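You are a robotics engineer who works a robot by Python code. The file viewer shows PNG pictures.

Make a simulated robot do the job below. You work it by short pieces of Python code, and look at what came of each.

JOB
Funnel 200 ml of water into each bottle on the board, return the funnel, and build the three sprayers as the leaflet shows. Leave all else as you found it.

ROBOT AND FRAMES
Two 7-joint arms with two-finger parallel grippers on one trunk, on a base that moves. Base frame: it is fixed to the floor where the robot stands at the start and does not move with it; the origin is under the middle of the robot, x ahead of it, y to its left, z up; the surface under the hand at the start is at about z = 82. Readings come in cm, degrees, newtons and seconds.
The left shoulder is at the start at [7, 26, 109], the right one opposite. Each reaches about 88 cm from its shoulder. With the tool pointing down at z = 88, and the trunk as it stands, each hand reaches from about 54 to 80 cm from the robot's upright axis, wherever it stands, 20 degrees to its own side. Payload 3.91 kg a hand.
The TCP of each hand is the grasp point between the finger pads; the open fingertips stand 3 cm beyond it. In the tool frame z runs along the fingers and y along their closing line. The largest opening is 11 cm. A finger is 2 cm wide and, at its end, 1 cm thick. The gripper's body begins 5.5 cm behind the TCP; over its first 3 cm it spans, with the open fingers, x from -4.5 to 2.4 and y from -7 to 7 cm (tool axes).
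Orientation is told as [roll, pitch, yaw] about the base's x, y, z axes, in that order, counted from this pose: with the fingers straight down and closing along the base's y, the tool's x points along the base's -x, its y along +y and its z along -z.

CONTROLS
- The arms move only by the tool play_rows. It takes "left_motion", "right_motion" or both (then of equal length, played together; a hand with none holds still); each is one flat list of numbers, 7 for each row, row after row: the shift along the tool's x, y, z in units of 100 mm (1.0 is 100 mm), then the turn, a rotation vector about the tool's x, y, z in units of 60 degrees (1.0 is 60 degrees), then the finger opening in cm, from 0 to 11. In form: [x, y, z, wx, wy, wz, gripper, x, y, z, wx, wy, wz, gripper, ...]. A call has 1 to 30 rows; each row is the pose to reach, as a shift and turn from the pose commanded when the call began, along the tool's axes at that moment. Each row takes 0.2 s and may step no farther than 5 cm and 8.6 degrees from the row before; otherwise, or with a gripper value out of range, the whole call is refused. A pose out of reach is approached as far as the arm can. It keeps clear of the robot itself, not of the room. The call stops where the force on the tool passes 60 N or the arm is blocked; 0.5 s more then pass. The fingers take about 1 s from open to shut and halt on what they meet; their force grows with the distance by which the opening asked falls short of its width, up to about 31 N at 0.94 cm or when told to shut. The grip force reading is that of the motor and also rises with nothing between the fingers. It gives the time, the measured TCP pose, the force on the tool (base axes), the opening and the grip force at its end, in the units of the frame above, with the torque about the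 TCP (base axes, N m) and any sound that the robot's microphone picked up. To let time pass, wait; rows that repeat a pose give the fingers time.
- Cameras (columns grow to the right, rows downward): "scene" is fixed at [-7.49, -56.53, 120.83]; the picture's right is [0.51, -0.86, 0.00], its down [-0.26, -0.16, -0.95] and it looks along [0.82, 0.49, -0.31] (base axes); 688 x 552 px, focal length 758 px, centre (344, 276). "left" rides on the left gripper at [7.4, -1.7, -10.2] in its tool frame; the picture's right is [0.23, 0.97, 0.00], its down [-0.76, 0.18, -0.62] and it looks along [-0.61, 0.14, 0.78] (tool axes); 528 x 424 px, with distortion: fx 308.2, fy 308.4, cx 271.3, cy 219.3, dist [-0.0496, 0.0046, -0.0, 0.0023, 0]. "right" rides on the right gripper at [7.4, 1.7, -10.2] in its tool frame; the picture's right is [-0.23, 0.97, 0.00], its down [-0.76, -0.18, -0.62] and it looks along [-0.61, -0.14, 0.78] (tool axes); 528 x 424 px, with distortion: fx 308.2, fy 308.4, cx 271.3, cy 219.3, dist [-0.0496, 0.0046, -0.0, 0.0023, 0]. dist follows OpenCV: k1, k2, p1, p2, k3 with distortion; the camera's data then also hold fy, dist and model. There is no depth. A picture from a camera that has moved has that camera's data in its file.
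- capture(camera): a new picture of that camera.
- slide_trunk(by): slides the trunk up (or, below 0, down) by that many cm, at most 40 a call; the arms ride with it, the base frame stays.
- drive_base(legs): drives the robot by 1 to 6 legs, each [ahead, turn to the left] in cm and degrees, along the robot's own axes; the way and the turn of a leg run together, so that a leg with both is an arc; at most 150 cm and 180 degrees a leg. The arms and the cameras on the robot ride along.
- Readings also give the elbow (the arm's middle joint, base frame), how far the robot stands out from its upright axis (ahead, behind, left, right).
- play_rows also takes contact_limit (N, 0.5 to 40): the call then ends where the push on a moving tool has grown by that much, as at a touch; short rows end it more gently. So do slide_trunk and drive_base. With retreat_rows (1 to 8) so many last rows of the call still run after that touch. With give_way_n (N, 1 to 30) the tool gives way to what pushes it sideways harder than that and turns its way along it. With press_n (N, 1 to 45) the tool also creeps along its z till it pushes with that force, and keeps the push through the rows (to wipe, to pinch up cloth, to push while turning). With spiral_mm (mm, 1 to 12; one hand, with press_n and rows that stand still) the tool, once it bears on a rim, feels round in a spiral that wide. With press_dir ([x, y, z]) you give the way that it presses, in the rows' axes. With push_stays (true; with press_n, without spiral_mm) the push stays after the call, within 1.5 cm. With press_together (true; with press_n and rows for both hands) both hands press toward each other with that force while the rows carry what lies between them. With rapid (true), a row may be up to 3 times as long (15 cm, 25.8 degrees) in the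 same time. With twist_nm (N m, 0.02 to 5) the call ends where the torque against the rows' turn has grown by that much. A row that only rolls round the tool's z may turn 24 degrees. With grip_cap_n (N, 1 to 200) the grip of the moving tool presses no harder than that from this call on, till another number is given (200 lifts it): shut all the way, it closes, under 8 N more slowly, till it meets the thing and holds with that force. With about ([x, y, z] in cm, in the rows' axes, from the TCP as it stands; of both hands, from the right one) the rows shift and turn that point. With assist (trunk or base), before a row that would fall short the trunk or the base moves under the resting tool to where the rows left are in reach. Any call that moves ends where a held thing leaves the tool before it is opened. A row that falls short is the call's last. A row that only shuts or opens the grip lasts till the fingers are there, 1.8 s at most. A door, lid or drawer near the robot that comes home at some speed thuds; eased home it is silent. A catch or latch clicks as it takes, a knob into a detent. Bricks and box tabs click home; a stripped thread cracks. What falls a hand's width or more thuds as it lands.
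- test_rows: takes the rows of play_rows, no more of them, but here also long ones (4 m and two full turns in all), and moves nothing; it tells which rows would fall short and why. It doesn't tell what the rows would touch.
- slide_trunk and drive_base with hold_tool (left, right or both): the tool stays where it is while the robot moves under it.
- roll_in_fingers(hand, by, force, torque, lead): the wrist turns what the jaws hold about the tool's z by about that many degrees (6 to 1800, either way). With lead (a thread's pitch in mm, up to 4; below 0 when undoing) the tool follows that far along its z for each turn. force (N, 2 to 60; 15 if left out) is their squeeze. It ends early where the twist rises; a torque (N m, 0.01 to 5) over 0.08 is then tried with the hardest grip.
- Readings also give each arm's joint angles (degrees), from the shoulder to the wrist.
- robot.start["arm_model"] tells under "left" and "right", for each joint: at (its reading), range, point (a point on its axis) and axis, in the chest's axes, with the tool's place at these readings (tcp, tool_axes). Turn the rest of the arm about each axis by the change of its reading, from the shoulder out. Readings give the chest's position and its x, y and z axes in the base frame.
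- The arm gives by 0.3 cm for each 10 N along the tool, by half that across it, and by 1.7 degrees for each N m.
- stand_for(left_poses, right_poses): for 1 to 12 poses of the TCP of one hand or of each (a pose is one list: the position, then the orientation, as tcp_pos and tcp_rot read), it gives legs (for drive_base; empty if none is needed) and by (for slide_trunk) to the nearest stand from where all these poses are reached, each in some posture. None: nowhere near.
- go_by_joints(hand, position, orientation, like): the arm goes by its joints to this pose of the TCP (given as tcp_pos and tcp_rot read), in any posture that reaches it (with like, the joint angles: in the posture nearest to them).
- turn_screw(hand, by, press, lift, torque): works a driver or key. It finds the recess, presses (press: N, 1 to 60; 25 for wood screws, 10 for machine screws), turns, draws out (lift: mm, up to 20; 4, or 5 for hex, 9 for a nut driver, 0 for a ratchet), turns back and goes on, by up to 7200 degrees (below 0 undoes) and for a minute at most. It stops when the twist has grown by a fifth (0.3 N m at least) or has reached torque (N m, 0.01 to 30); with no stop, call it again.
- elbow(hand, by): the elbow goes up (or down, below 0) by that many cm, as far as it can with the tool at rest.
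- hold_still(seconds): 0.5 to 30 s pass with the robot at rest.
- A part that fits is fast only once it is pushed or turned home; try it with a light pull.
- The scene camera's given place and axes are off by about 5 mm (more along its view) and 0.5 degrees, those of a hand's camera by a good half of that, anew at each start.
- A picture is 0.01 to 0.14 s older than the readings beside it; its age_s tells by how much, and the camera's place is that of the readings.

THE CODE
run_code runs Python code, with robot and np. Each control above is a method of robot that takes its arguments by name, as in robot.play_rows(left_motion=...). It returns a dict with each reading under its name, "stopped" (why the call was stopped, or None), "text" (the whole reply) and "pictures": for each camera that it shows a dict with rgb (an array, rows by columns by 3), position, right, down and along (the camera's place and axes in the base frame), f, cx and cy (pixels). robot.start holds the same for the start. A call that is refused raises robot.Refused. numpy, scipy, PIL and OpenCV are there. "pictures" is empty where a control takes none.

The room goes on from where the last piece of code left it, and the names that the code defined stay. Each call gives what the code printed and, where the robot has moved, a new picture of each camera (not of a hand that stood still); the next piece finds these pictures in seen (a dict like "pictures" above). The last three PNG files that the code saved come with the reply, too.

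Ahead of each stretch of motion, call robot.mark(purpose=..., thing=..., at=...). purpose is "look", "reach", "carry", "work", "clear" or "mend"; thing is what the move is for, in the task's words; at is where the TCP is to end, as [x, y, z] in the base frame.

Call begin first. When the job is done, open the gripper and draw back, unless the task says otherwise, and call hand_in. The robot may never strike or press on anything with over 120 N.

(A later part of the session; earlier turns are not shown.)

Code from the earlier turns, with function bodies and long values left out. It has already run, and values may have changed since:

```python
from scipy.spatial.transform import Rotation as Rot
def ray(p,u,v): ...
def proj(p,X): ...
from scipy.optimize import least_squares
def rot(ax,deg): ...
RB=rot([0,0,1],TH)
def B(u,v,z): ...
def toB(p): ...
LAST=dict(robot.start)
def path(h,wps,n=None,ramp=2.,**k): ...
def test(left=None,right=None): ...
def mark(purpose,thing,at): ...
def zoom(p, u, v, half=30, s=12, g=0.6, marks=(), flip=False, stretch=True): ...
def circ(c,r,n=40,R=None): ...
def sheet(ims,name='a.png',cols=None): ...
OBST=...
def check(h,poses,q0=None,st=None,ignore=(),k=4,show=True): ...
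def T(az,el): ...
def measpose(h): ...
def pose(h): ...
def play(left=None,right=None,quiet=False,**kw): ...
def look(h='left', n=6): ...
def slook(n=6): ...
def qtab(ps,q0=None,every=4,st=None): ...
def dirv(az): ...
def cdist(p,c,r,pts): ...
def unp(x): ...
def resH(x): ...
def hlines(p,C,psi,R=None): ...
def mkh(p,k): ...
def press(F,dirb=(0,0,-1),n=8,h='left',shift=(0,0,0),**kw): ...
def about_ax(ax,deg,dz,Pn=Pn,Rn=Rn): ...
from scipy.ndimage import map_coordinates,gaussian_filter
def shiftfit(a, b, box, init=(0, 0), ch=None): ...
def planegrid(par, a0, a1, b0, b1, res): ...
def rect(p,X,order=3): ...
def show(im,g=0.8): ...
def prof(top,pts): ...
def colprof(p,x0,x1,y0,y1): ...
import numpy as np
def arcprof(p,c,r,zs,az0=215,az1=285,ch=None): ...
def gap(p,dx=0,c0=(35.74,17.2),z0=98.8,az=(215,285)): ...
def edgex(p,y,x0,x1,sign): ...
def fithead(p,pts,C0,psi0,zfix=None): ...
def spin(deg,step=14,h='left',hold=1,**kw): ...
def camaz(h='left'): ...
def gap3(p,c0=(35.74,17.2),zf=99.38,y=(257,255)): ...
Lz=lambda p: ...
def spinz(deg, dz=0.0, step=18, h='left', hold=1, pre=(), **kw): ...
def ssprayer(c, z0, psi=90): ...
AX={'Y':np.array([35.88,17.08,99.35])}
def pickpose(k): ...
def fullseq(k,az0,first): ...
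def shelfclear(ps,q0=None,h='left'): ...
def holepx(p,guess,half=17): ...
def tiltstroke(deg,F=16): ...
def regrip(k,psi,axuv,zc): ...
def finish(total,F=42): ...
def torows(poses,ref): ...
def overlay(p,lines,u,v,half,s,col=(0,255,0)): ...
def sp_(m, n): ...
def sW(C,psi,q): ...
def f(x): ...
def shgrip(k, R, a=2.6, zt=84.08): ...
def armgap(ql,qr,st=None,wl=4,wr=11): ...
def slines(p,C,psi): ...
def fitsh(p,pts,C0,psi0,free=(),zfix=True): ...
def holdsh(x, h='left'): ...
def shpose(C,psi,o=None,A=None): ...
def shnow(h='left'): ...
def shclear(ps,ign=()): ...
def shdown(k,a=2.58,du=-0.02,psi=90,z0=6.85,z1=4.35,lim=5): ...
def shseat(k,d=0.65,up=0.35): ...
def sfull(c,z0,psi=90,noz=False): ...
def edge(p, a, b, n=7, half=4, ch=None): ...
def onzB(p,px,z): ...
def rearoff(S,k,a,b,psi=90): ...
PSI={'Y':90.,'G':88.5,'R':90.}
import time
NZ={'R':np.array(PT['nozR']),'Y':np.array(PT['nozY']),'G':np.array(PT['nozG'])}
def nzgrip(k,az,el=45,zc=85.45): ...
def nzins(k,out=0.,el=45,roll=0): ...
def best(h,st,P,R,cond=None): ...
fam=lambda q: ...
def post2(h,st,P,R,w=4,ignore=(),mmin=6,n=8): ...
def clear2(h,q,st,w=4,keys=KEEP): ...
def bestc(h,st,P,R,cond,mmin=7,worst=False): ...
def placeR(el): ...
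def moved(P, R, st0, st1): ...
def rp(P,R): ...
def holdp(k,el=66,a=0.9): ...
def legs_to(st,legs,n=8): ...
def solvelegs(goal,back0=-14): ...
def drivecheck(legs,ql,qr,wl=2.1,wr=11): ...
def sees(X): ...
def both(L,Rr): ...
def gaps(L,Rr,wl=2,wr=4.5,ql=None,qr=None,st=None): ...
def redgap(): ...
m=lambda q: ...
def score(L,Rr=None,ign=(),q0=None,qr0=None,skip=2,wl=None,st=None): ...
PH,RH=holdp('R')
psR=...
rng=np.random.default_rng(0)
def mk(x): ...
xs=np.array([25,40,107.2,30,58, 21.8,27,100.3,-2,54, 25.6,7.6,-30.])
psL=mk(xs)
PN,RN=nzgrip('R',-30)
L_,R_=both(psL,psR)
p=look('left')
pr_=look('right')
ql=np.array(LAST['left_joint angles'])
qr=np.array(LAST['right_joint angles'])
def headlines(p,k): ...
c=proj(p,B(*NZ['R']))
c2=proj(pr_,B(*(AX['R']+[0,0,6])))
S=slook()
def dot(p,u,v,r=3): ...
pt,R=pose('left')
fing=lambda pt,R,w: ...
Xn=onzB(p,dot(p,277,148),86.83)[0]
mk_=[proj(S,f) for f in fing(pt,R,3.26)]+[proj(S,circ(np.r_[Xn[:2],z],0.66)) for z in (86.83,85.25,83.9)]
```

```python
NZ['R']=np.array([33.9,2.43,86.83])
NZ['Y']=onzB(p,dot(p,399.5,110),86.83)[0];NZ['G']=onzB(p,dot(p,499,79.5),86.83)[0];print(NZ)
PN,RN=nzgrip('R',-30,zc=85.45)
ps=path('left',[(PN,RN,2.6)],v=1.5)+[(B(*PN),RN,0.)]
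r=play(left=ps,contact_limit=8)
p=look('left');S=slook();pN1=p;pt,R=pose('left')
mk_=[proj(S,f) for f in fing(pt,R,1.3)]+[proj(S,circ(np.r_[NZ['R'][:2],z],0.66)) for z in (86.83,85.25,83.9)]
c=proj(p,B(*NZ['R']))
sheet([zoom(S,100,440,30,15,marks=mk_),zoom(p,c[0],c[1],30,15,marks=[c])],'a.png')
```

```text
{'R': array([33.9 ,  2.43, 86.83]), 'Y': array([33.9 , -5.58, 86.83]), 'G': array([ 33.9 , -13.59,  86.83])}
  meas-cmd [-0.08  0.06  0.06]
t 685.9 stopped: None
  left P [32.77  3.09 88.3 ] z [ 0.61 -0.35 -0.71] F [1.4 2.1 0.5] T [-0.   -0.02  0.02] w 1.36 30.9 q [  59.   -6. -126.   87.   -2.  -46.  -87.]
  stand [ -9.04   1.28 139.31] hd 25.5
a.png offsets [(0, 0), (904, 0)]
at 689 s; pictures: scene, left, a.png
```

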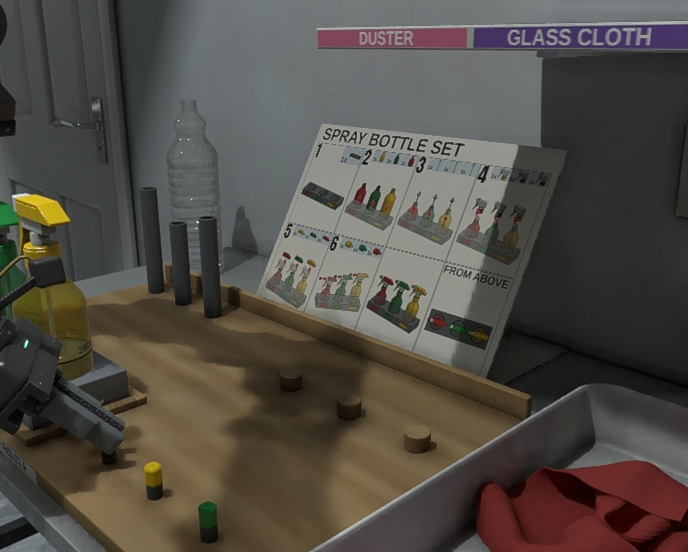

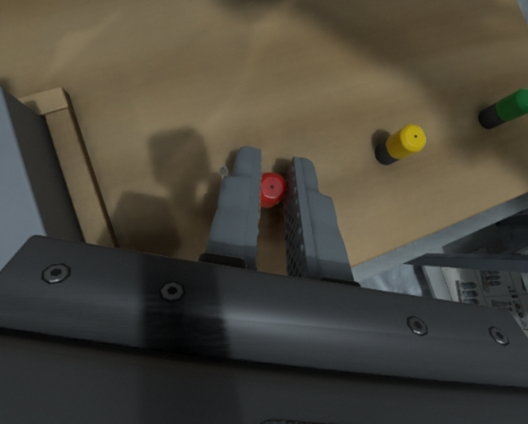

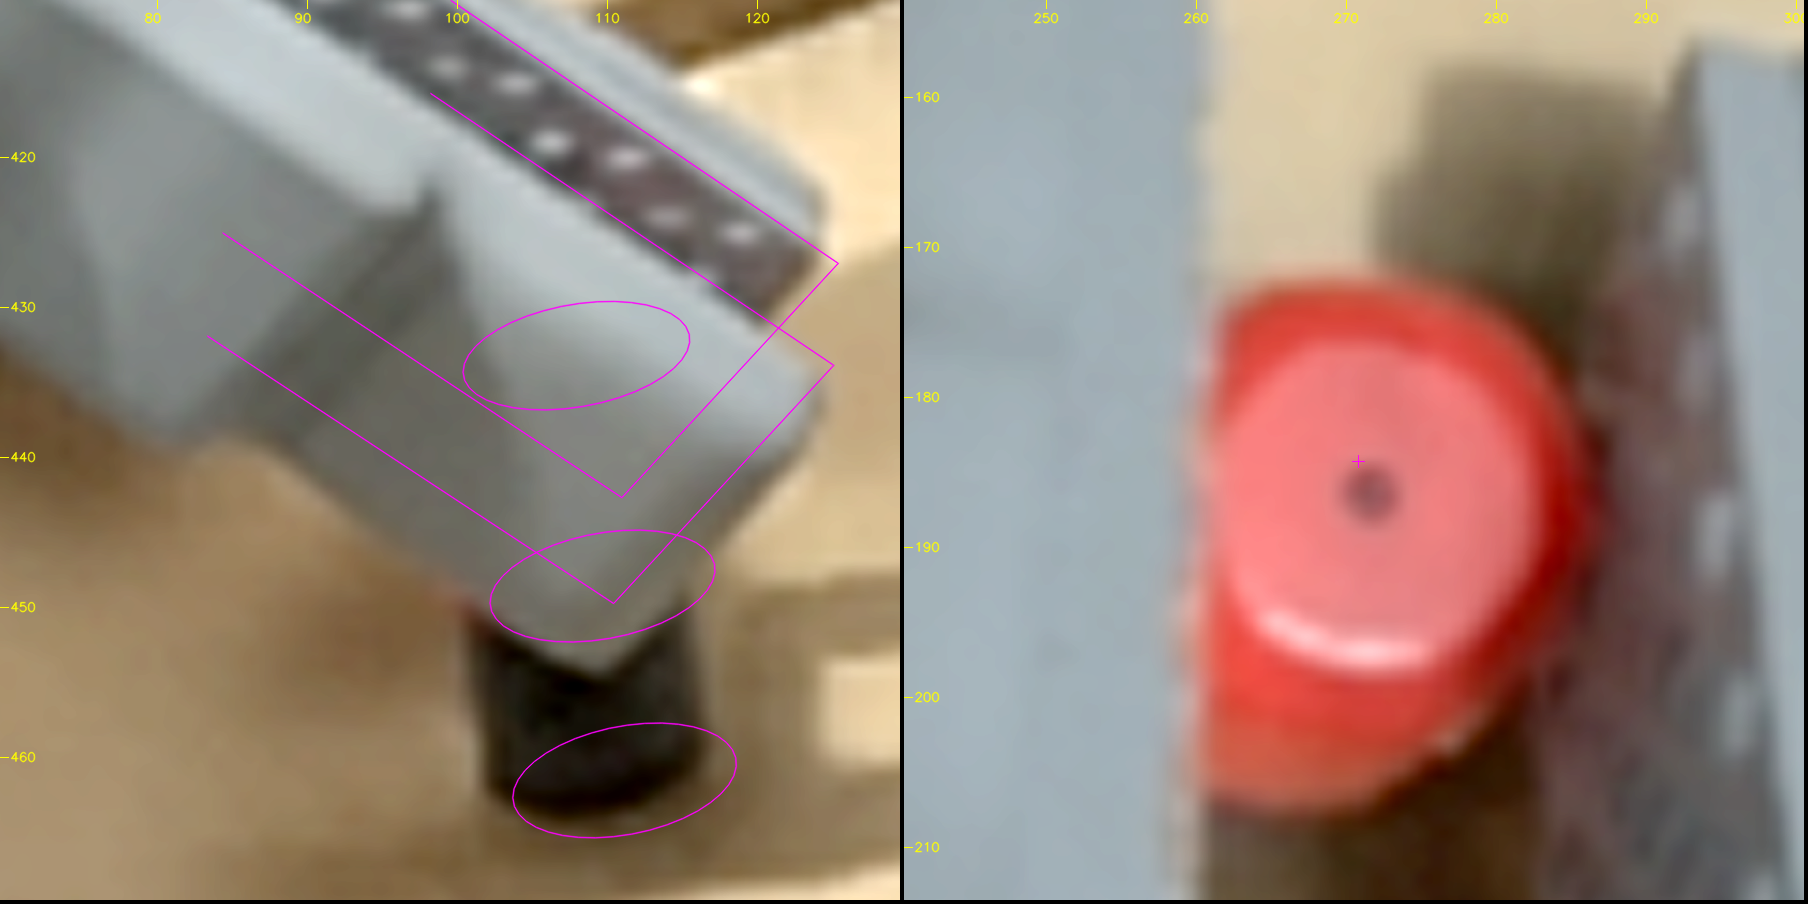

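```python
Pc=toB(pose('left')[0]);Rc_=pose('left')[1];Fh=RB.T@np.array(LAST['left_contact_force']);print(Fh)
mark('carry','red nozzle',Pc+[0,0,3])
ps=path('left',[(Pc+[0.04,0.08,3.0],Rc_,0.)],v=1.0)
r=play(left=ps,contact_limit=10)
p=look('left');S=slook();pN2=p;sN2=S;pt,R=pose('left')
c=proj(S,pt+3*R[:,2]);c2=proj(p,B(*(NZ['R']+[0,0,3])))
sheet([zoom(S,105,415,30,15,marks=[proj(S,f) for f in fing(pt,R,1.36)]),zoom(p,c2[0],c2[1],30,15,marks=[c2])],'a.png');print(dot(p,272,186),dot(pN1,272,186))
```

```text
[1.4  2.13 0.5 ]
  meas-cmd [ 0.04 -0.13 -0.02]
t 690.9 stopped: None
  left P [32.83  3.11 91.3 ] z [ 0.61 -0.35 -0.71] F [0.5 0.6 0.8] T [0.02 0.01 0.02] w 1.36 30.8 q [  62.   -4. -122.   92.   -7.  -49.  -85.]
  stand [ -9.06   1.26 139.31] hd 25.5
a.png offsets [(0, 0), (904, 0)]
[271.65 186.4 ] [271.64 186.39]
at 694 s; pictures: scene, left, a.png
```

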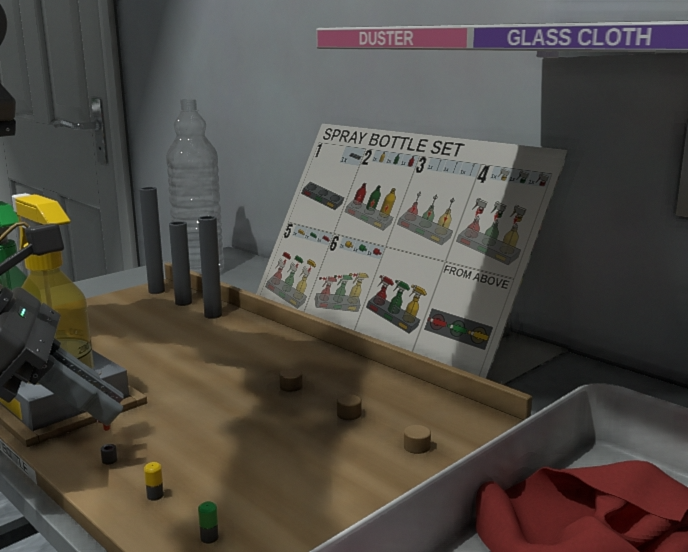

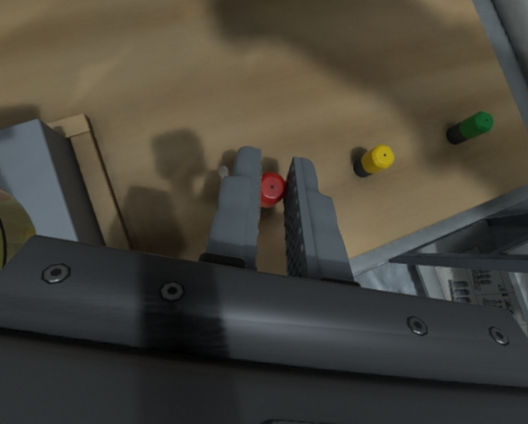

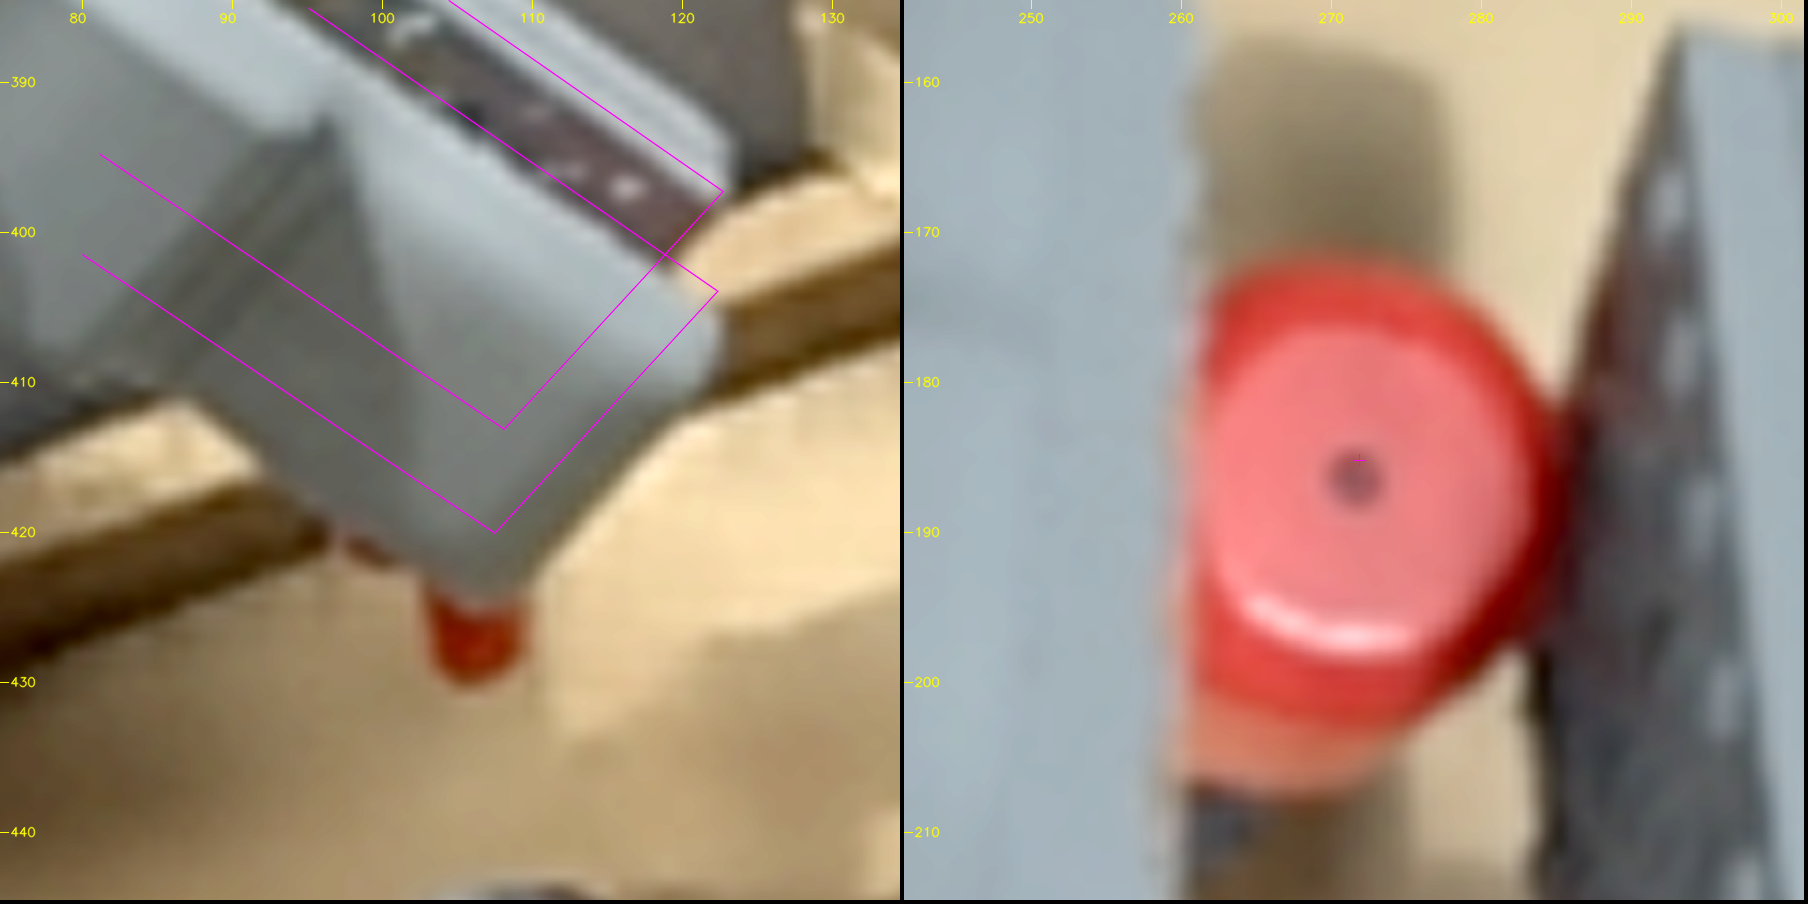

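```python
pt,R=pose('left');Xt=onzB(p,dot(p,272,186),86.83+3.0)[0];print(Xt)
for z in (1.58,2.4,2.6,2.8): print(z,proj(S,B(*(Xt-[0,0,z]))))
tN=R.T@(B(*Xt)-pt);nN=R.T@np.array([0,0,-1.]);print(tN,nN)
NL=2.6;NC=1.58
def nzpose(tipB,psi,roll=0,pitch=0):
    # hand pose that puts the stem's tip at tipB, the stem pointing against psi
    R=T(psi-180,45);n=R@nN;want=RB@(-dirv(psi));ax=np.cross(n,want);R=Rot.from_rotvec(ax).as_matrix()@R
    R=rot(RB@dirv(psi),roll)@R
    return np.array(tipB,float)-RB.T@(R@(tN+NL*nN)),R
def nznow():
    pt,R=pose('left');return toB(pt+R@(tN+NL*nN)),RB.T@(R@nN)
def hole(k): return AX[k]+3.92*dirv(PSI[k])+[0,0,5.78]
Ph,Rh=nzpose(hole('R')+[0,2.2,2.2],90);print(Ph,nzpose(hole('R')-[0,1.02,0],90)[0])
Pc=toB(pose('left')[0]);Rc_=pose('left')[1]
def slerp(A,Bm,t): return A@Rot.from_rotvec(t*Rot.from_matrix(A.T@Bm).as_rotvec()).as_matrix()
for t in (0,.25,.5,.75,1): z=RB.T@slerp(Rc_,Rh,t);print(t,z[:,2].round(2),z[:,0].round(2))
psRh=path('right',[(PH,RH,3.6)],v=1.2)
def mk(x):
    return path('left',[(x[0:3],rot([0,0,1],x[4])@slerp(Rc_,Rh,x[3]),0.),(x[5:8],rot([0,0,1],x[9])@slerp(Rc_,Rh,x[8]),0.),(x[10:13],rot([0,0,1],x[14])@slerp(Rc_,Rh,x[13]),0.),(Ph,Rh,0.)],w=7,v=3.2)
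psRs=[(pose('right')[0],pose('right')[1],4.2)]
x0=np.array([24,11,96,0.15,0, 21.5,30,102,0.5,0, 26,47,106,0.85,0.]);sg=np.array([1.5,3,2,0.1,10, 2,4,3,0.12,10, 2,3,1.5,0.08,10]);TRK={}
bst=(score(mk(x0),psRs,('nozR',),skip=0),x0);print(bst[0]);t0=time.time()
while time.time()-t0<35:
    x=bst[1]+sg*rng.normal(size=len(x0))*(rng.random(len(x0))<0.4)*0.7;s=score(mk(x),psRs,('nozR',),skip=0)
    if s[0]>bst[0][0]+0.02: bst=(s,x)
print(bst[0],bst[1].round(2));ps=mk(bst[1]);qtab(ps,every=3)
```

```text
[33.85  2.46 89.83]
1.58 [105.73 419.27]
2.4 [106.65 427.37]
2.6 [106.88 429.33]
2.8 [107.1 431.3]
[-0.18  0.06  1.9 ] [-0.71 -0.    0.71]
[ 35.84  50.38 104.59] [ 35.84  47.16 102.39]
0 [ 0.61 -0.35 -0.71] [ 0.61 -0.35  0.71]
0.25 [ 0.43 -0.32 -0.84] [0.9  0.09 0.43]
0.5 [ 0.23 -0.39 -0.89] [ 0.87  0.5  -0.  ]
0.75 [ 0.06 -0.54 -0.84] [ 0.53  0.73 -0.43]
1 [ 0.   -0.71 -0.71] [-0.    0.71 -0.71]
(np.float64(0.1100000000000001), (16, 16, np.float64(2.9), np.float64(1.0), 23))
(np.float64(3.310734166461119), (12, 14, np.float64(3.2), np.float64(5.5), 27)) [ 23.46   7.76  95.68   0.09   7.04  14.95  44.98 103.12   0.55  12.76  27.69  48.92 109.04   0.94  -0.01]
    0 [32.  3. 92.] [  62.   -4. -123.   94.   -8.  -51.  -82.]
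    3 [25.  7. 95.] [  57.    5. -112.  112.  -24.  -67.  -67.]
    6 [22. 15. 97.] [ 53.  18. -97. 124. -53. -64. -39.]
    9 [20. 24. 99.] [ 58.  33. -94. 131. -54. -51. -26.]
    12 [ 18.  34. 101.] [ 61.  50. -90. 131. -53. -32. -22.]
    15 [ 16.  43. 103.] [ 65.  63. -87. 124. -54. -11. -19.]
    18 [ 19.  46. 105.] [ 72.  58. -85. 108. -64.  10.  -7.]
    21 [ 25.  48. 108.] [ 81.  47. -93.  85. -69.  31.  -0.]
    24 [ 33.  50. 106.] [  86.   26. -117.   47.  -65.   60.   -2.]
at 694 s; pictures: none, as the robot has not moved
```

```python
NL=2.57;Ph,Rh=nzpose(hole('R')+[0,2.2,2.2],90)
for x in ([24,9,96,0.1,5, 17,38,101,0.5,12, 26,50,106.5,0.9,0.],[24,9,96,0.1,5, 18.5,38,100,0.5,15, 26,51,105.5,0.9,0.],[24,9,96,0.1,5, 18,40,101,0.55,12, 27,51,106.5,0.92,0.]):
    x=np.array(x,float);print(score(mk(x),psRs,('nozR',),skip=0))
```

```text
(np.float64(2.2100000000000004), (14, 14, np.float64(3.1), np.float64(3.7), 25))
(np.float64(2.6100000000000003), (16, 12, np.float64(3.1), np.float64(4.2), 25))
(np.float64(2.53), (16, 13, np.float64(3.1), np.float64(4.1), 25))
at 694 s; pictures: none, as the robot has not moved
```

```python
psL=mk(np.array([24,9,96,0.1,5, 18.5,38,100,0.5,15, 26,51,105.5,0.9,0.]))
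PH,RH=holdp('R');PH=PH+[0.03,0,0]
psRh=path('right',[(PH,RH,3.4)],v=1.0)
psR=[(pose('right')[0],pose('right')[1],4.2)]*(len(psL)-len(psRh))+psRh
check('left',psL,k=4,ignore=('nozR',));check('right',psR,k=4);gaps(psL,psR,wl=1.36);t=test(left=psL,right=psR)
if 'every row' in t['text']:
    mark('carry','red nozzle',Ph);r=play(left=psL,right=psR);OBST.pop('nozR')
    if not r['stopped']:
        mark('work','red sprayer',PH)
        r=play(right=[(B(*PH),RH,0.)],grip_cap_n=200)
p=look('left');pr_=look('right');pN3=p;pH1=pr_
def nzlines(p):
    tp,n=nznow();e1=np.cross(n,[0,0,1.]);e1/=np.linalg.norm(e1);e2=np.cross(n,e1);a=np.linspace(0,2*np.pi,25)
    ring=lambda c,r:proj(p,np.array([B(*(c+r*(np.cos(t)*e1+np.sin(t)*e2))) for t in a]))
    return [ring(tp,0.29),ring(tp-n*(NL-NC),0.66),ring(tp-n*NL,0.5)]
def holering(p,k):
    a=np.linspace(0,2*np.pi,25);b=dirv(PSI[k]+90);return proj(p,np.array([B(*(hole(k)+0.36*(np.cos(t)*b+np.sin(t)*np.array([0,0,1.])))) for t in a]))
c=proj(p,B(*hole('R')));c2=proj(pr_,B(*hole('R')));print(c,c2,nznow())
sheet([zoom(p,272,165,60,8,marks=nzlines(p)+[holering(p,'R')]+hlines(p,AX['R'],90)[:1]),zoom(pr_,c2[0],c2[1],60,8,marks=nzlines(pr_)+headlines(pr_,'R'))],'a.png')
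```

```text
check left 25 rows margin 16 jump 12 end q [  85.   18. -131.   35.  -52.   75.    8.] elbow [ 15.  52. 134.] | body/botY 3.1@0, finger/headR 3.6@24, cam/headY 4.6@1, body/rack 4.6@0
 check right 25 rows margin 11 jump 2 end q [ 79. -12. -97.  56. -56.  -7.  91.] elbow [ 36.   6. 132.] | finger/headR 0.6@24, finger/botR 3.2@24, cam/headG 3.8@24, body/headG 4.3@24
 arm gap (np.float64(3.5), 'body', 'body', 17)
test(25 rows): every row is in reach
  meas-cmd [ 0.06 -0.16 -0.06]
  meas-cmd [ 0.04 -0.03 -0.07]
t 702.5 stopped: None
  left P [ 35.87  50.28 104.57] z [ 0.   -0.71 -0.71] F [ 0.2  0.3 -0.8] T [-0.04  0.02 -0.01] w 1.36 30.8 q [  83.   15. -131.   30.  -58.   77.    2.]
  right P [ 35.95  39.86 103.26] z [-0.    0.41 -0.91] F [-0.7  0.7  0.3] T [-0.01  0.03 -0.03] w 3.83 0.1 q [  83.  -13. -107.   58.  -50.   -1.   98.]
  stand [ -9.07   1.16 139.32] hd 25.5
  meas-cmd [ 0.03 -0.05 -0.09]
t 703.7 stopped: None
  right P [ 35.95  39.85 103.25] z [-0.    0.41 -0.91] F [-0.4 -1.   0. ] T [-0.   -0.02 -0.01] w 2.13 31.1 q [  83.  -13. -107.   58.  -50.   -1.   98.]
  stand [ -9.1    1.15 139.32] hd 25.5
[264.21 167.6 ] [278.04 207.78] (array([ 35.93,  46.24, 103.35]), array([-0., -1., -0.]))
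a.png offsets [(0, 0), (964, 0)]
at 707 s; pictures: scene, right, left, a.png
```

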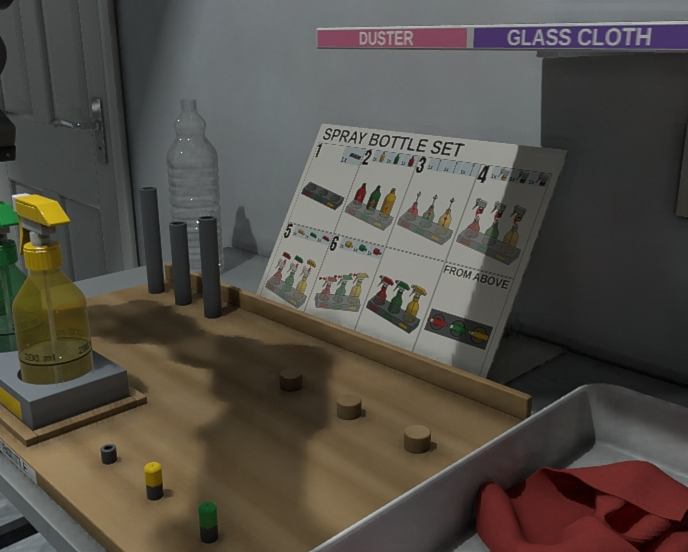

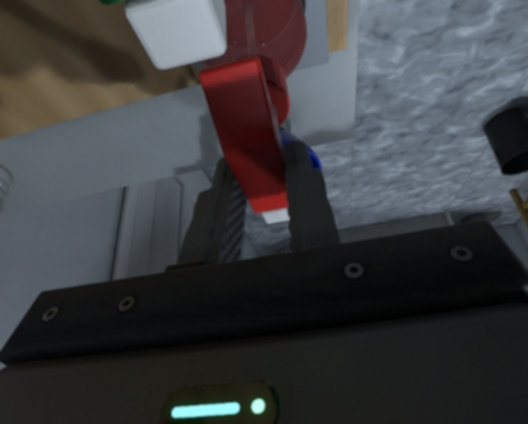

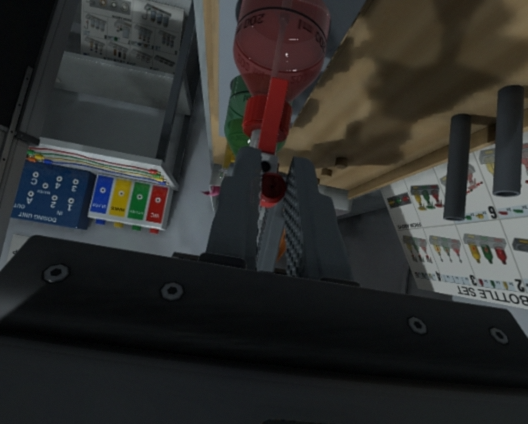

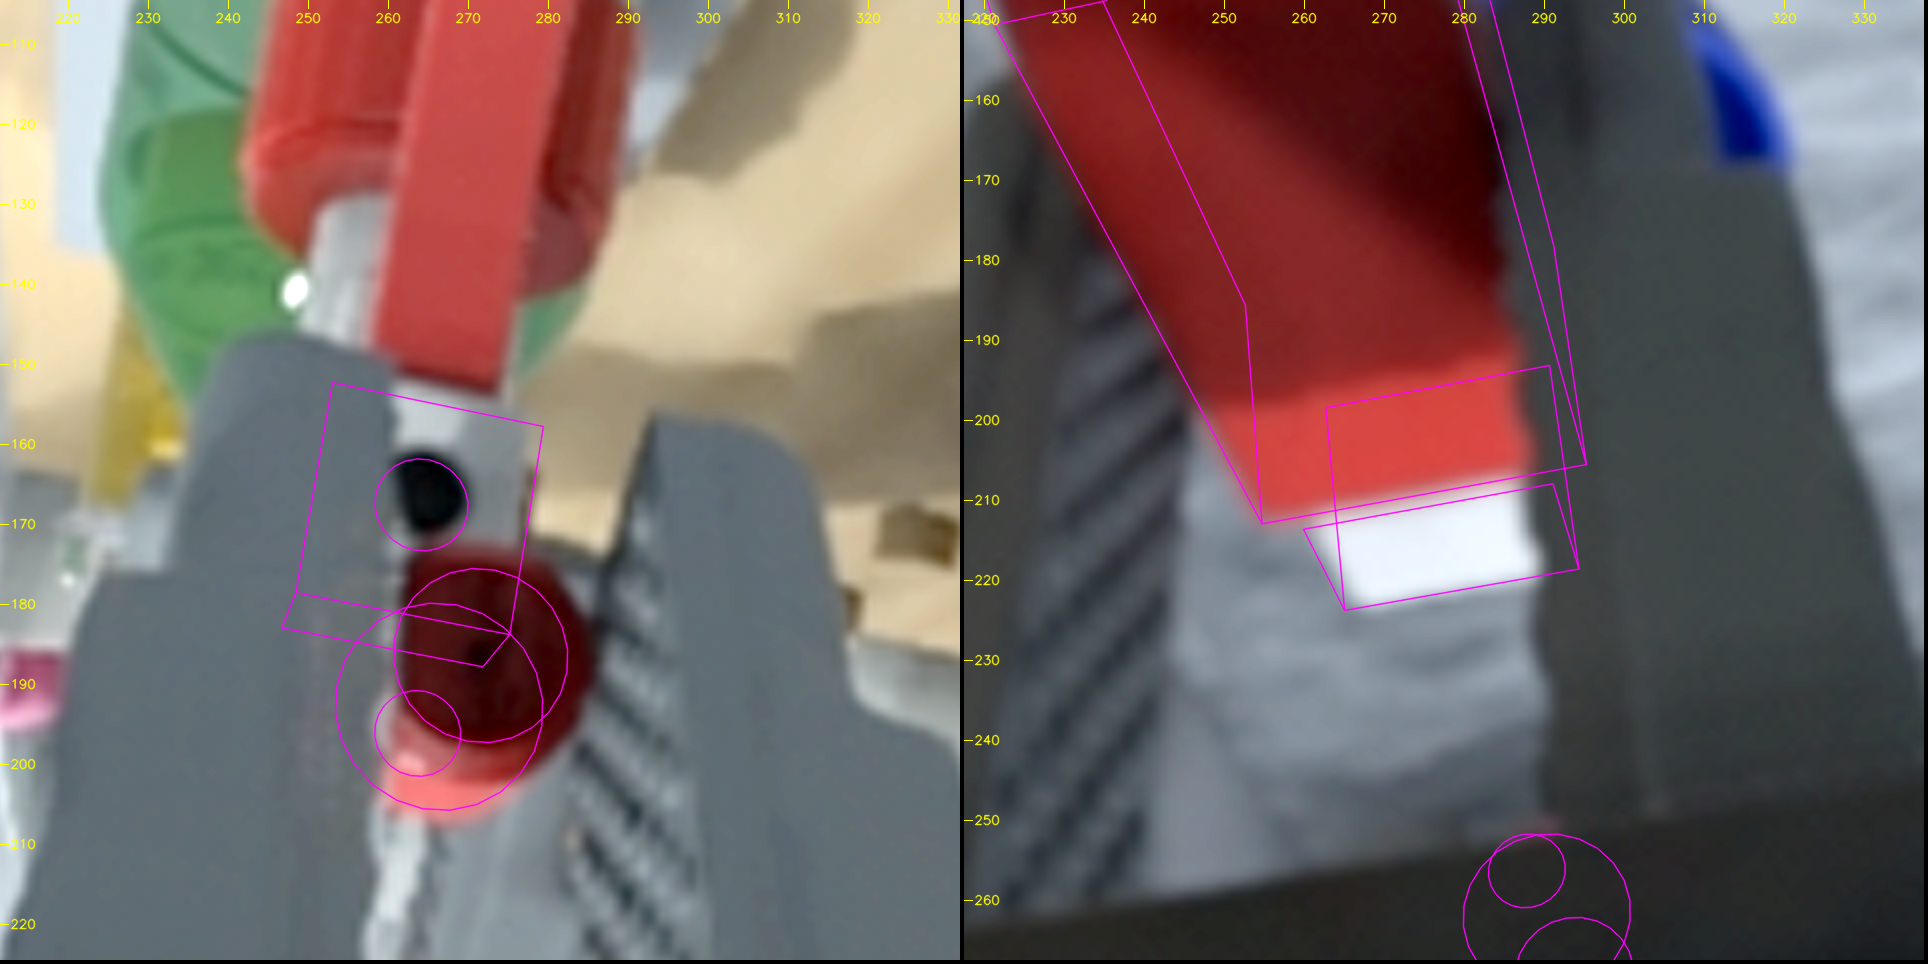

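```python
def findhole(p,k,c0=None,angs=range(-100,101,20)):
    c0=proj(p,B(*hole(k))) if c0 is None else np.array(c0,float);im=p['rgb'].astype(float).mean(2);im=im**0.8;E=[]
    for it in range(2):
        E=[]
        for a in angs:
            d=np.array([np.cos(np.radians(a)),np.sin(np.radians(a))]);s=np.arange(2.5,8,0.1);pr=map_coordinates(im,[c0[1]+s*d[1],c0[0]+s*d[0]],order=3);g=np.gradient(pr);i=g.argmax();m=(g>0.5*g[i])&(np.abs(s-s[i])<1.5);E.append(c0+d*(s[m]*g[m]).sum()/g[m].sum())
        E=np.array(E);n=RB@dirv(PSI[k]);X=[]
        for u,v in E:
            o,d=ray(p,u,v);X.append(toB(o+d*((B(*hole(k))-o)@n)/(d@n)))
        X=np.array(X);b=dirv(PSI[k]+90);Y=np.stack([(X-hole(k))@b,(X-hole(k))[:,2]],1)
        s=least_squares(lambda x:np.hypot(Y[:,0]-x[0],Y[:,1]-x[1])-x[2],[0,0,0.32],loss='soft_l1',f_scale=0.02);Hc=hole(k)+s.x[0]*b+[0,0,s.x[1]];c0=proj(p,B(*Hc))
    print('hole',Hc.round(2),'r %.2f'%s.x[2],'res',np.abs(s.fun).max().round(3),'px',c0.round(1));return Hc,E
Hc,E=findhole(p,'R',(264.6,166.2))
sheet([zoom(p,268,178,32,15,marks=[e for e in E])],'a.png')
```

```text
hole [ 35.9   44.11 101.08] r 0.34 res 0.017 px [264.5 166. ]
at 707 s; pictures: a.png
```

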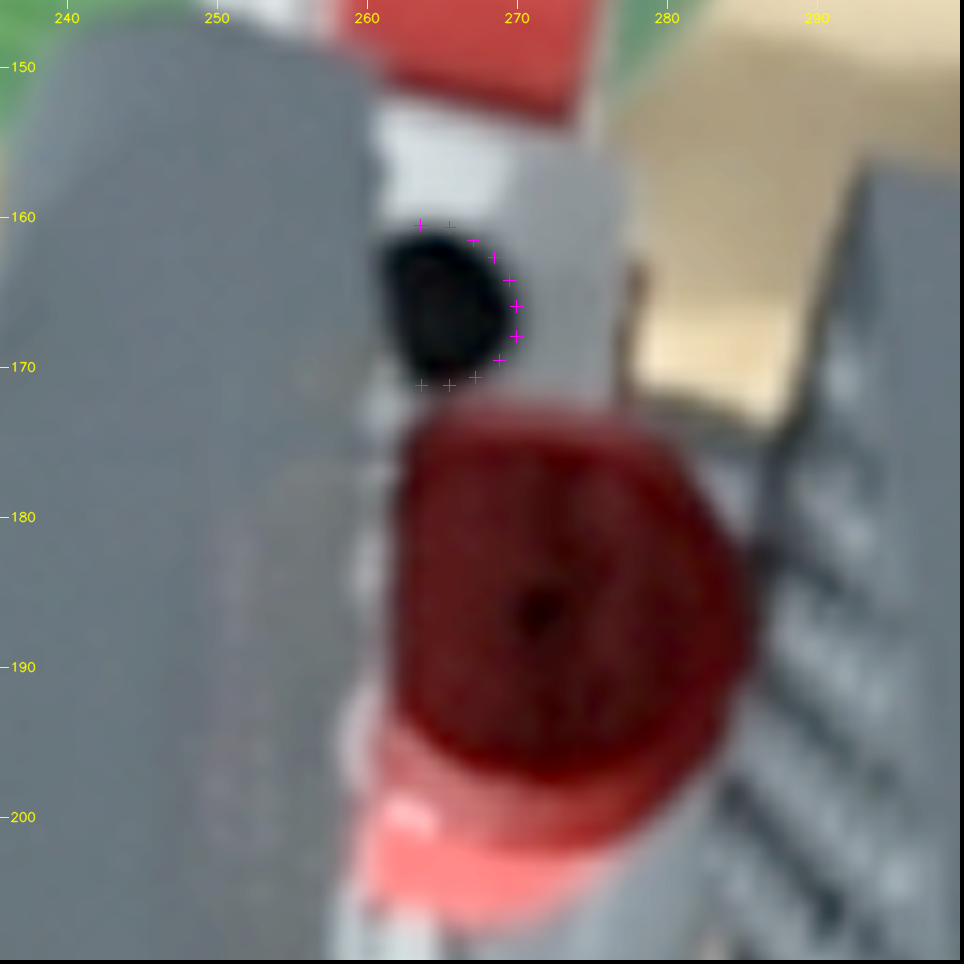

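```python
NAME={'Y':'yellow','G':'green','R':'red'}
def nzpush(k,Hc,lim=6,depth=1.3,out=0.55):
    a=dirv(PSI[k]);P1,R1=nzpose(Hc+out*a,PSI[k]);P2,_=nzpose(Hc-depth*a,PSI[k]);P0_,_=nzpose(Hc+(out+0.5)*a+[0,0,0.15],PSI[k])
    mark('carry',NAME[k]+' nozzle',P2)
    ps=path('left',[(P0_,R1,0.),(P1,R1,0.)],v=0.8,ramp=1.5,blend=0.4)+[(B(*(P1+(P2-P1)*t)),R1,0.) for t in np.linspace(0,1,10)]
    r=play(left=ps,contact_limit=lim);tp=nznow()[0];print('tip',tp.round(2),'depth %.2f'%((Hc-tp)@a),'right F',(RB.T@np.array(r['right_contact_force'])).round(1));return r
r=nzpush('R',Hc)
p=look('left');pr_=look('right')
sheet([zoom(p,268,185,40,12,marks=nzlines(p)[1:2]+hlines(p,AX['R']-[0,0,0.1],90)[:1]),zoom(pr_,275,215,40,12,marks=nzlines(pr_)[1:])],'a.png')
```

```text
t 710.5 stopped: stopped in row 14 (left hand): the force on the tool changed by as much as was asked; the commanded pose now lies on the row's line, as far along as the tool got
  left P [ 35.82  47.64 102.28] z [ 0.01 -0.71 -0.71] F [ 0.2 -0.7 -0.1] T [-0.03 -0.05  0.01] w 1.36 31.1 q [  81.   16. -123.   32.  -62.   69.   -1.]
  stand [ -9.11   1.15 139.32] hd 25.5
tip [ 35.89  43.61 101.06] depth 0.50 right F [-0.6 -1.2  0.6]
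a.png offsets [(0, 0), (964, 0)]
at 714 s; pictures: scene, left, a.png
```

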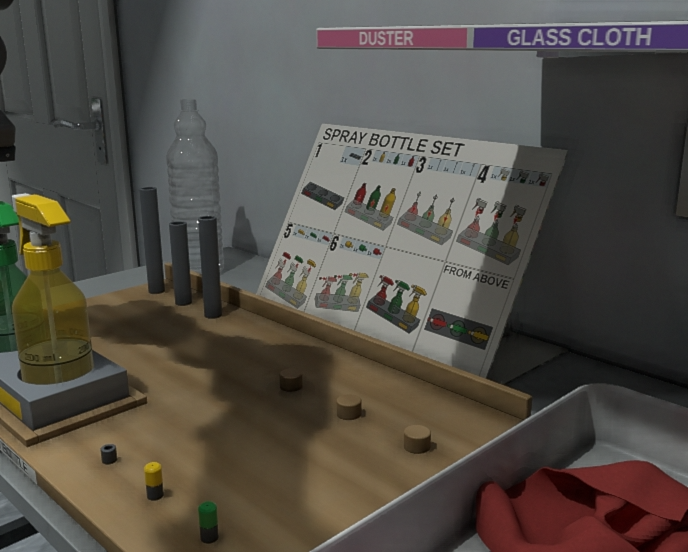

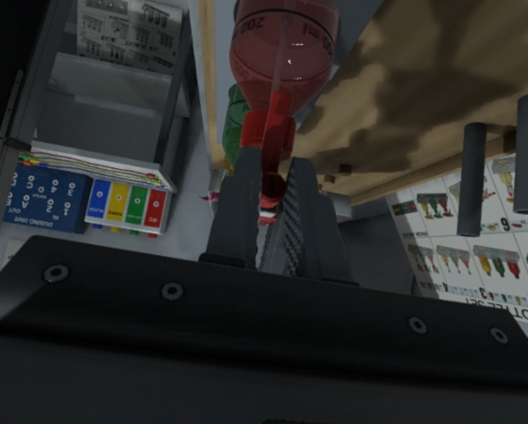

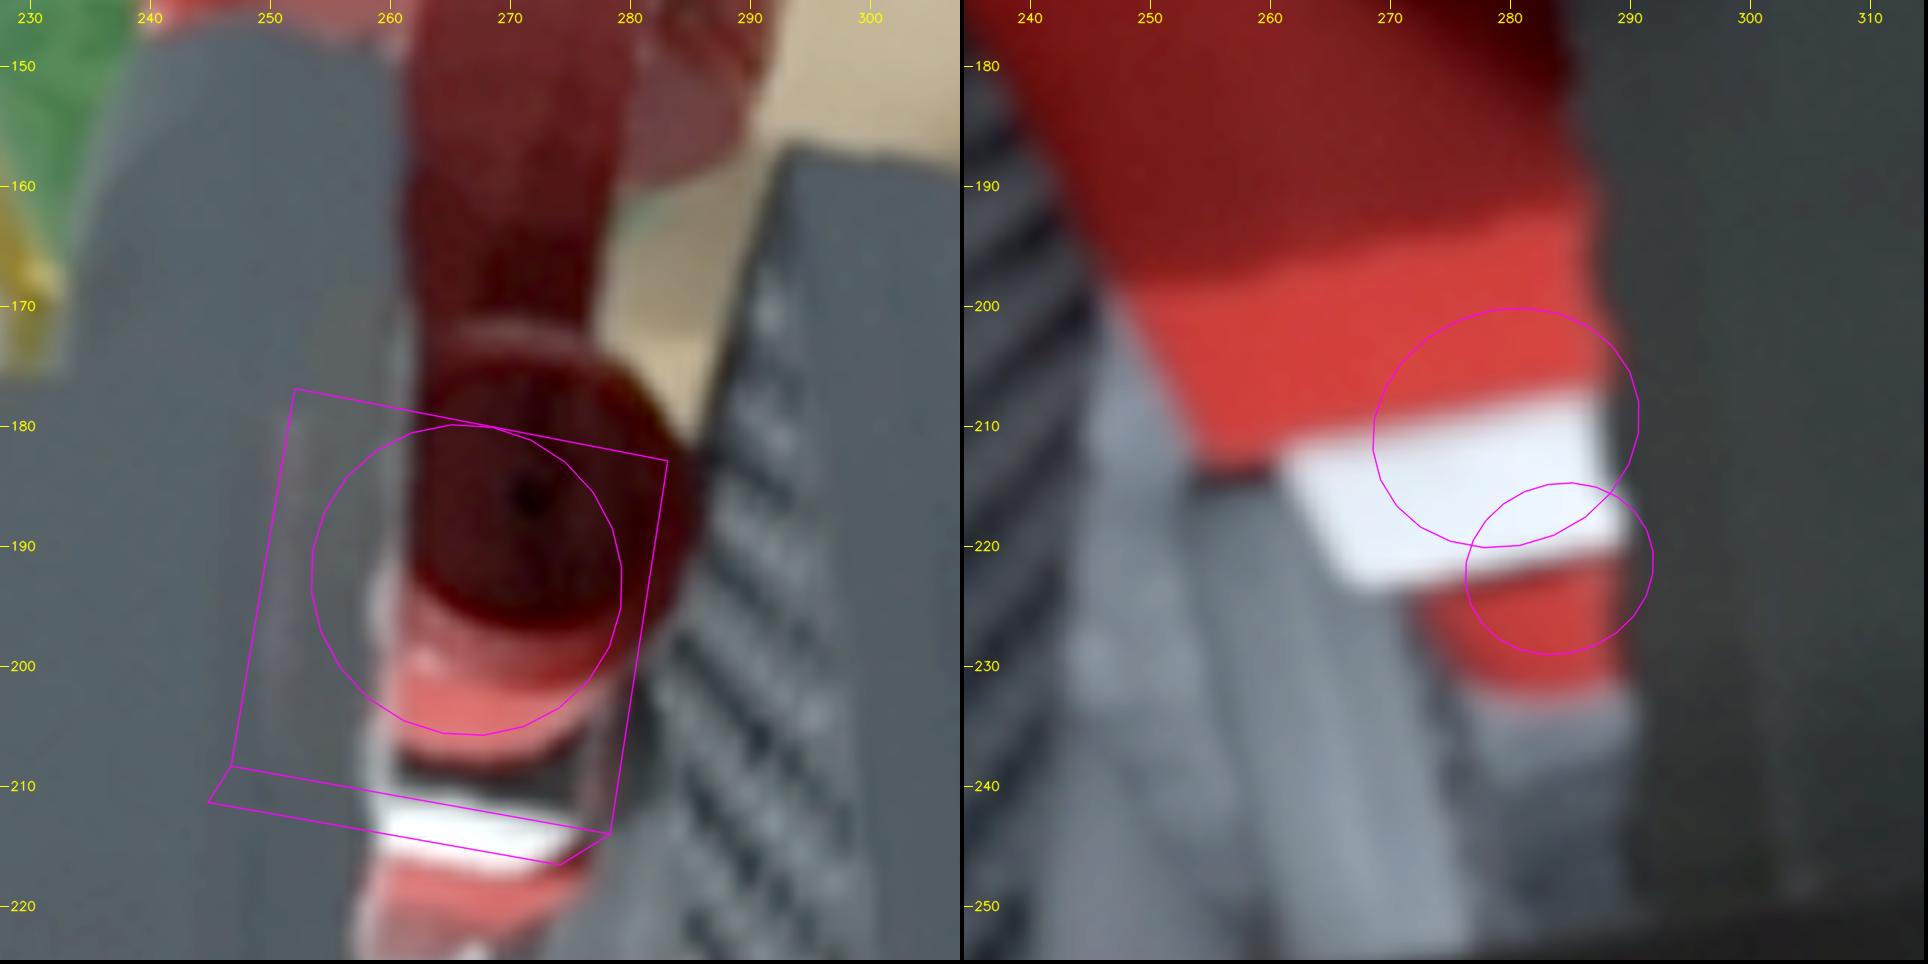

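```python
def nzpress(k,Hc,lim=22,adv=1.7):
    a=dirv(PSI[k]);P,R=pose('left');P=toB(P);mark('work',NAME[k]+' nozzle',P-0.5*a)
    ps=[(B(*(P-a*adv*t)),R,0.) for t in np.linspace(0,1,11)[1:]]
    r=play(left=ps,contact_limit=lim);tp=nznow()[0];print('tip',tp.round(2),'depth %.2f'%((Hc-tp)@a),'right F',(RB.T@np.array(r['right_contact_force'])).round(1),'right at',toB(measpose('right')[0]).round(2));return r
pH2=pr_;pN4=p
r=nzpress('R',Hc)
p=look('left');pr_=look('right')
sheet([zoom(p,268,185,40,12,marks=nzlines(p)[1:2]),zoom(pr_,275,215,40,12,marks=nzlines(pr_)[1:])],'a.png')
```

```text
meas-cmd [-0.05  0.84  0.2 ]
t 716.2 stopped: None
  > heard: snap
  left P [ 35.82  45.94 102.28] z [ 0.01 -0.71 -0.71] F [ 4.1 14.1 -1. ] T [0.26 0.01 0.16] w 1.36 31.3 q [  80.   17. -116.   35.  -67.   61.   -3.]
  stand [ -9.1    1.21 139.32] hd 25.5
tip [ 35.89  41.91 101.06] depth 2.20 right F [ -2.8 -12.    2.6] right at [ 35.84  39.49 103.26]
a.png offsets [(0, 0), (964, 0)]
at 719 s; pictures: scene, left, a.png
```

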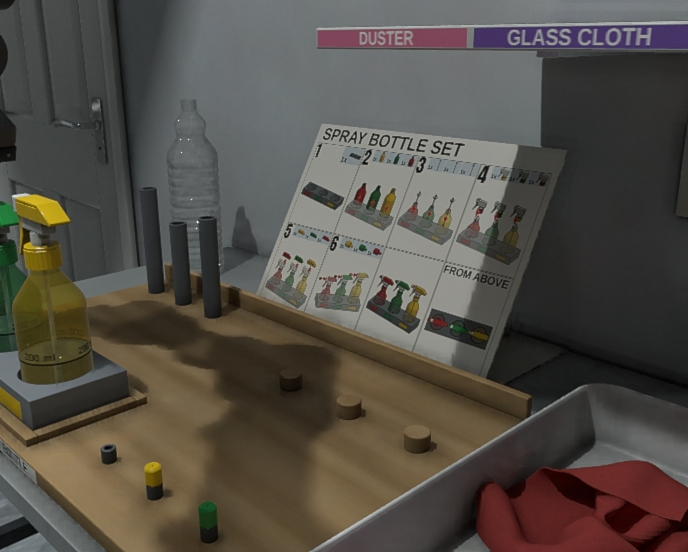

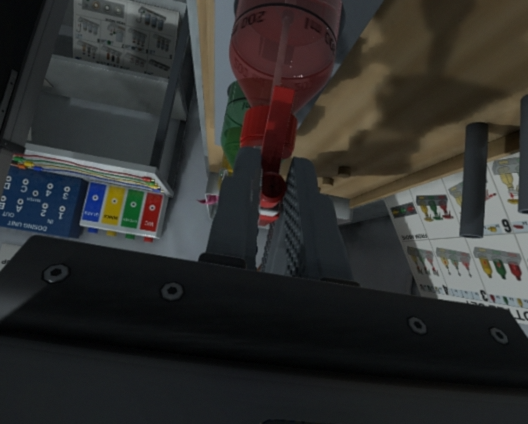

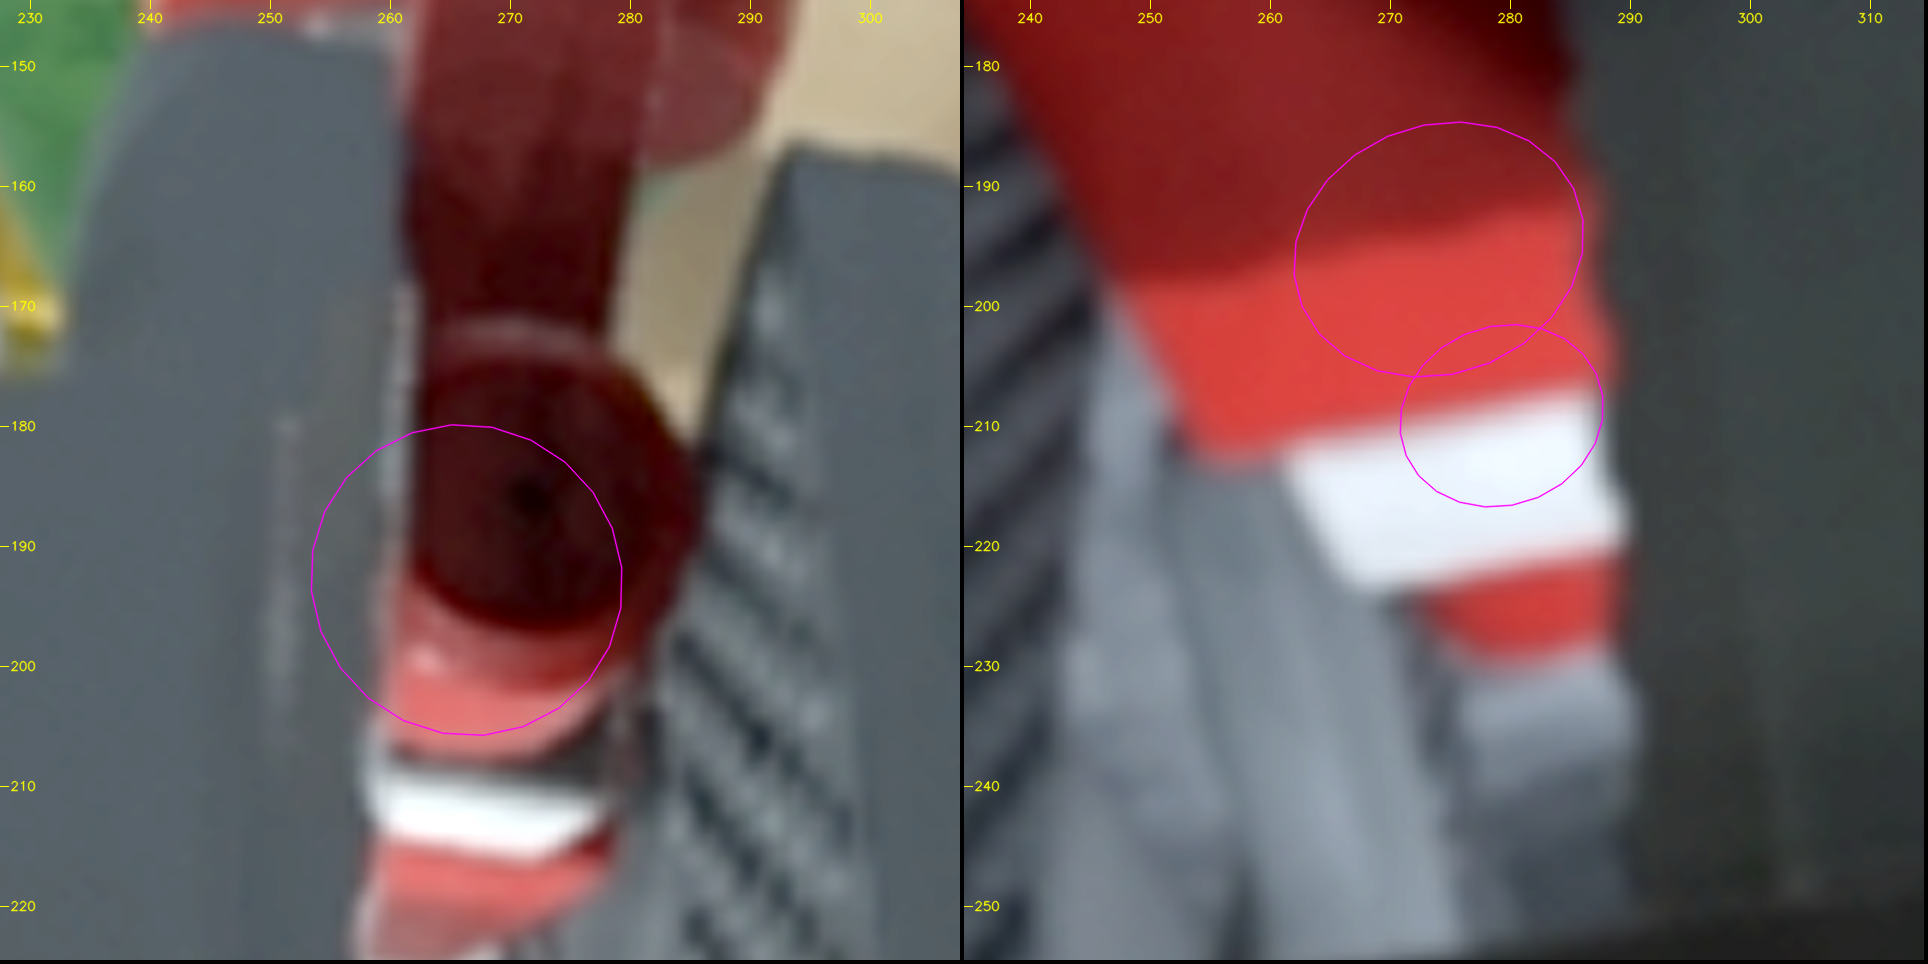

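```python
def nzpull(k,back,pull=0.4):
    a=dirv(PSI[k]);P,R=pose('left');P=toB(P);P0_=P+back*a;mark('work',NAME[k]+' nozzle',P0_+pull*a)
    ps=[(B(*(P+a*(back+pull)*t)),R,0.) for t in (0.25,0.55,0.8,1,1,1)]
    r=play(left=ps,quiet=True);print('pull: left F',(RB.T@np.array(r['left_mean force'])).round(1),'right F',(RB.T@np.array(r['right_contact_force'])).round(1),[l for l in r['text'].split('\n') if 'heard' in l],r['stopped']);return P0_,R
Pu,Ru=nzpull('R',1.2)
pr_=look('right');sheet([zoom(pr_,275,215,40,12)],'a.png')
```

```text
pull: left F [ 0.4 -5.9  1.6] right F [-1.   4.8  0.1] [] None
at 722 s; pictures: scene, right, left, a.png
```

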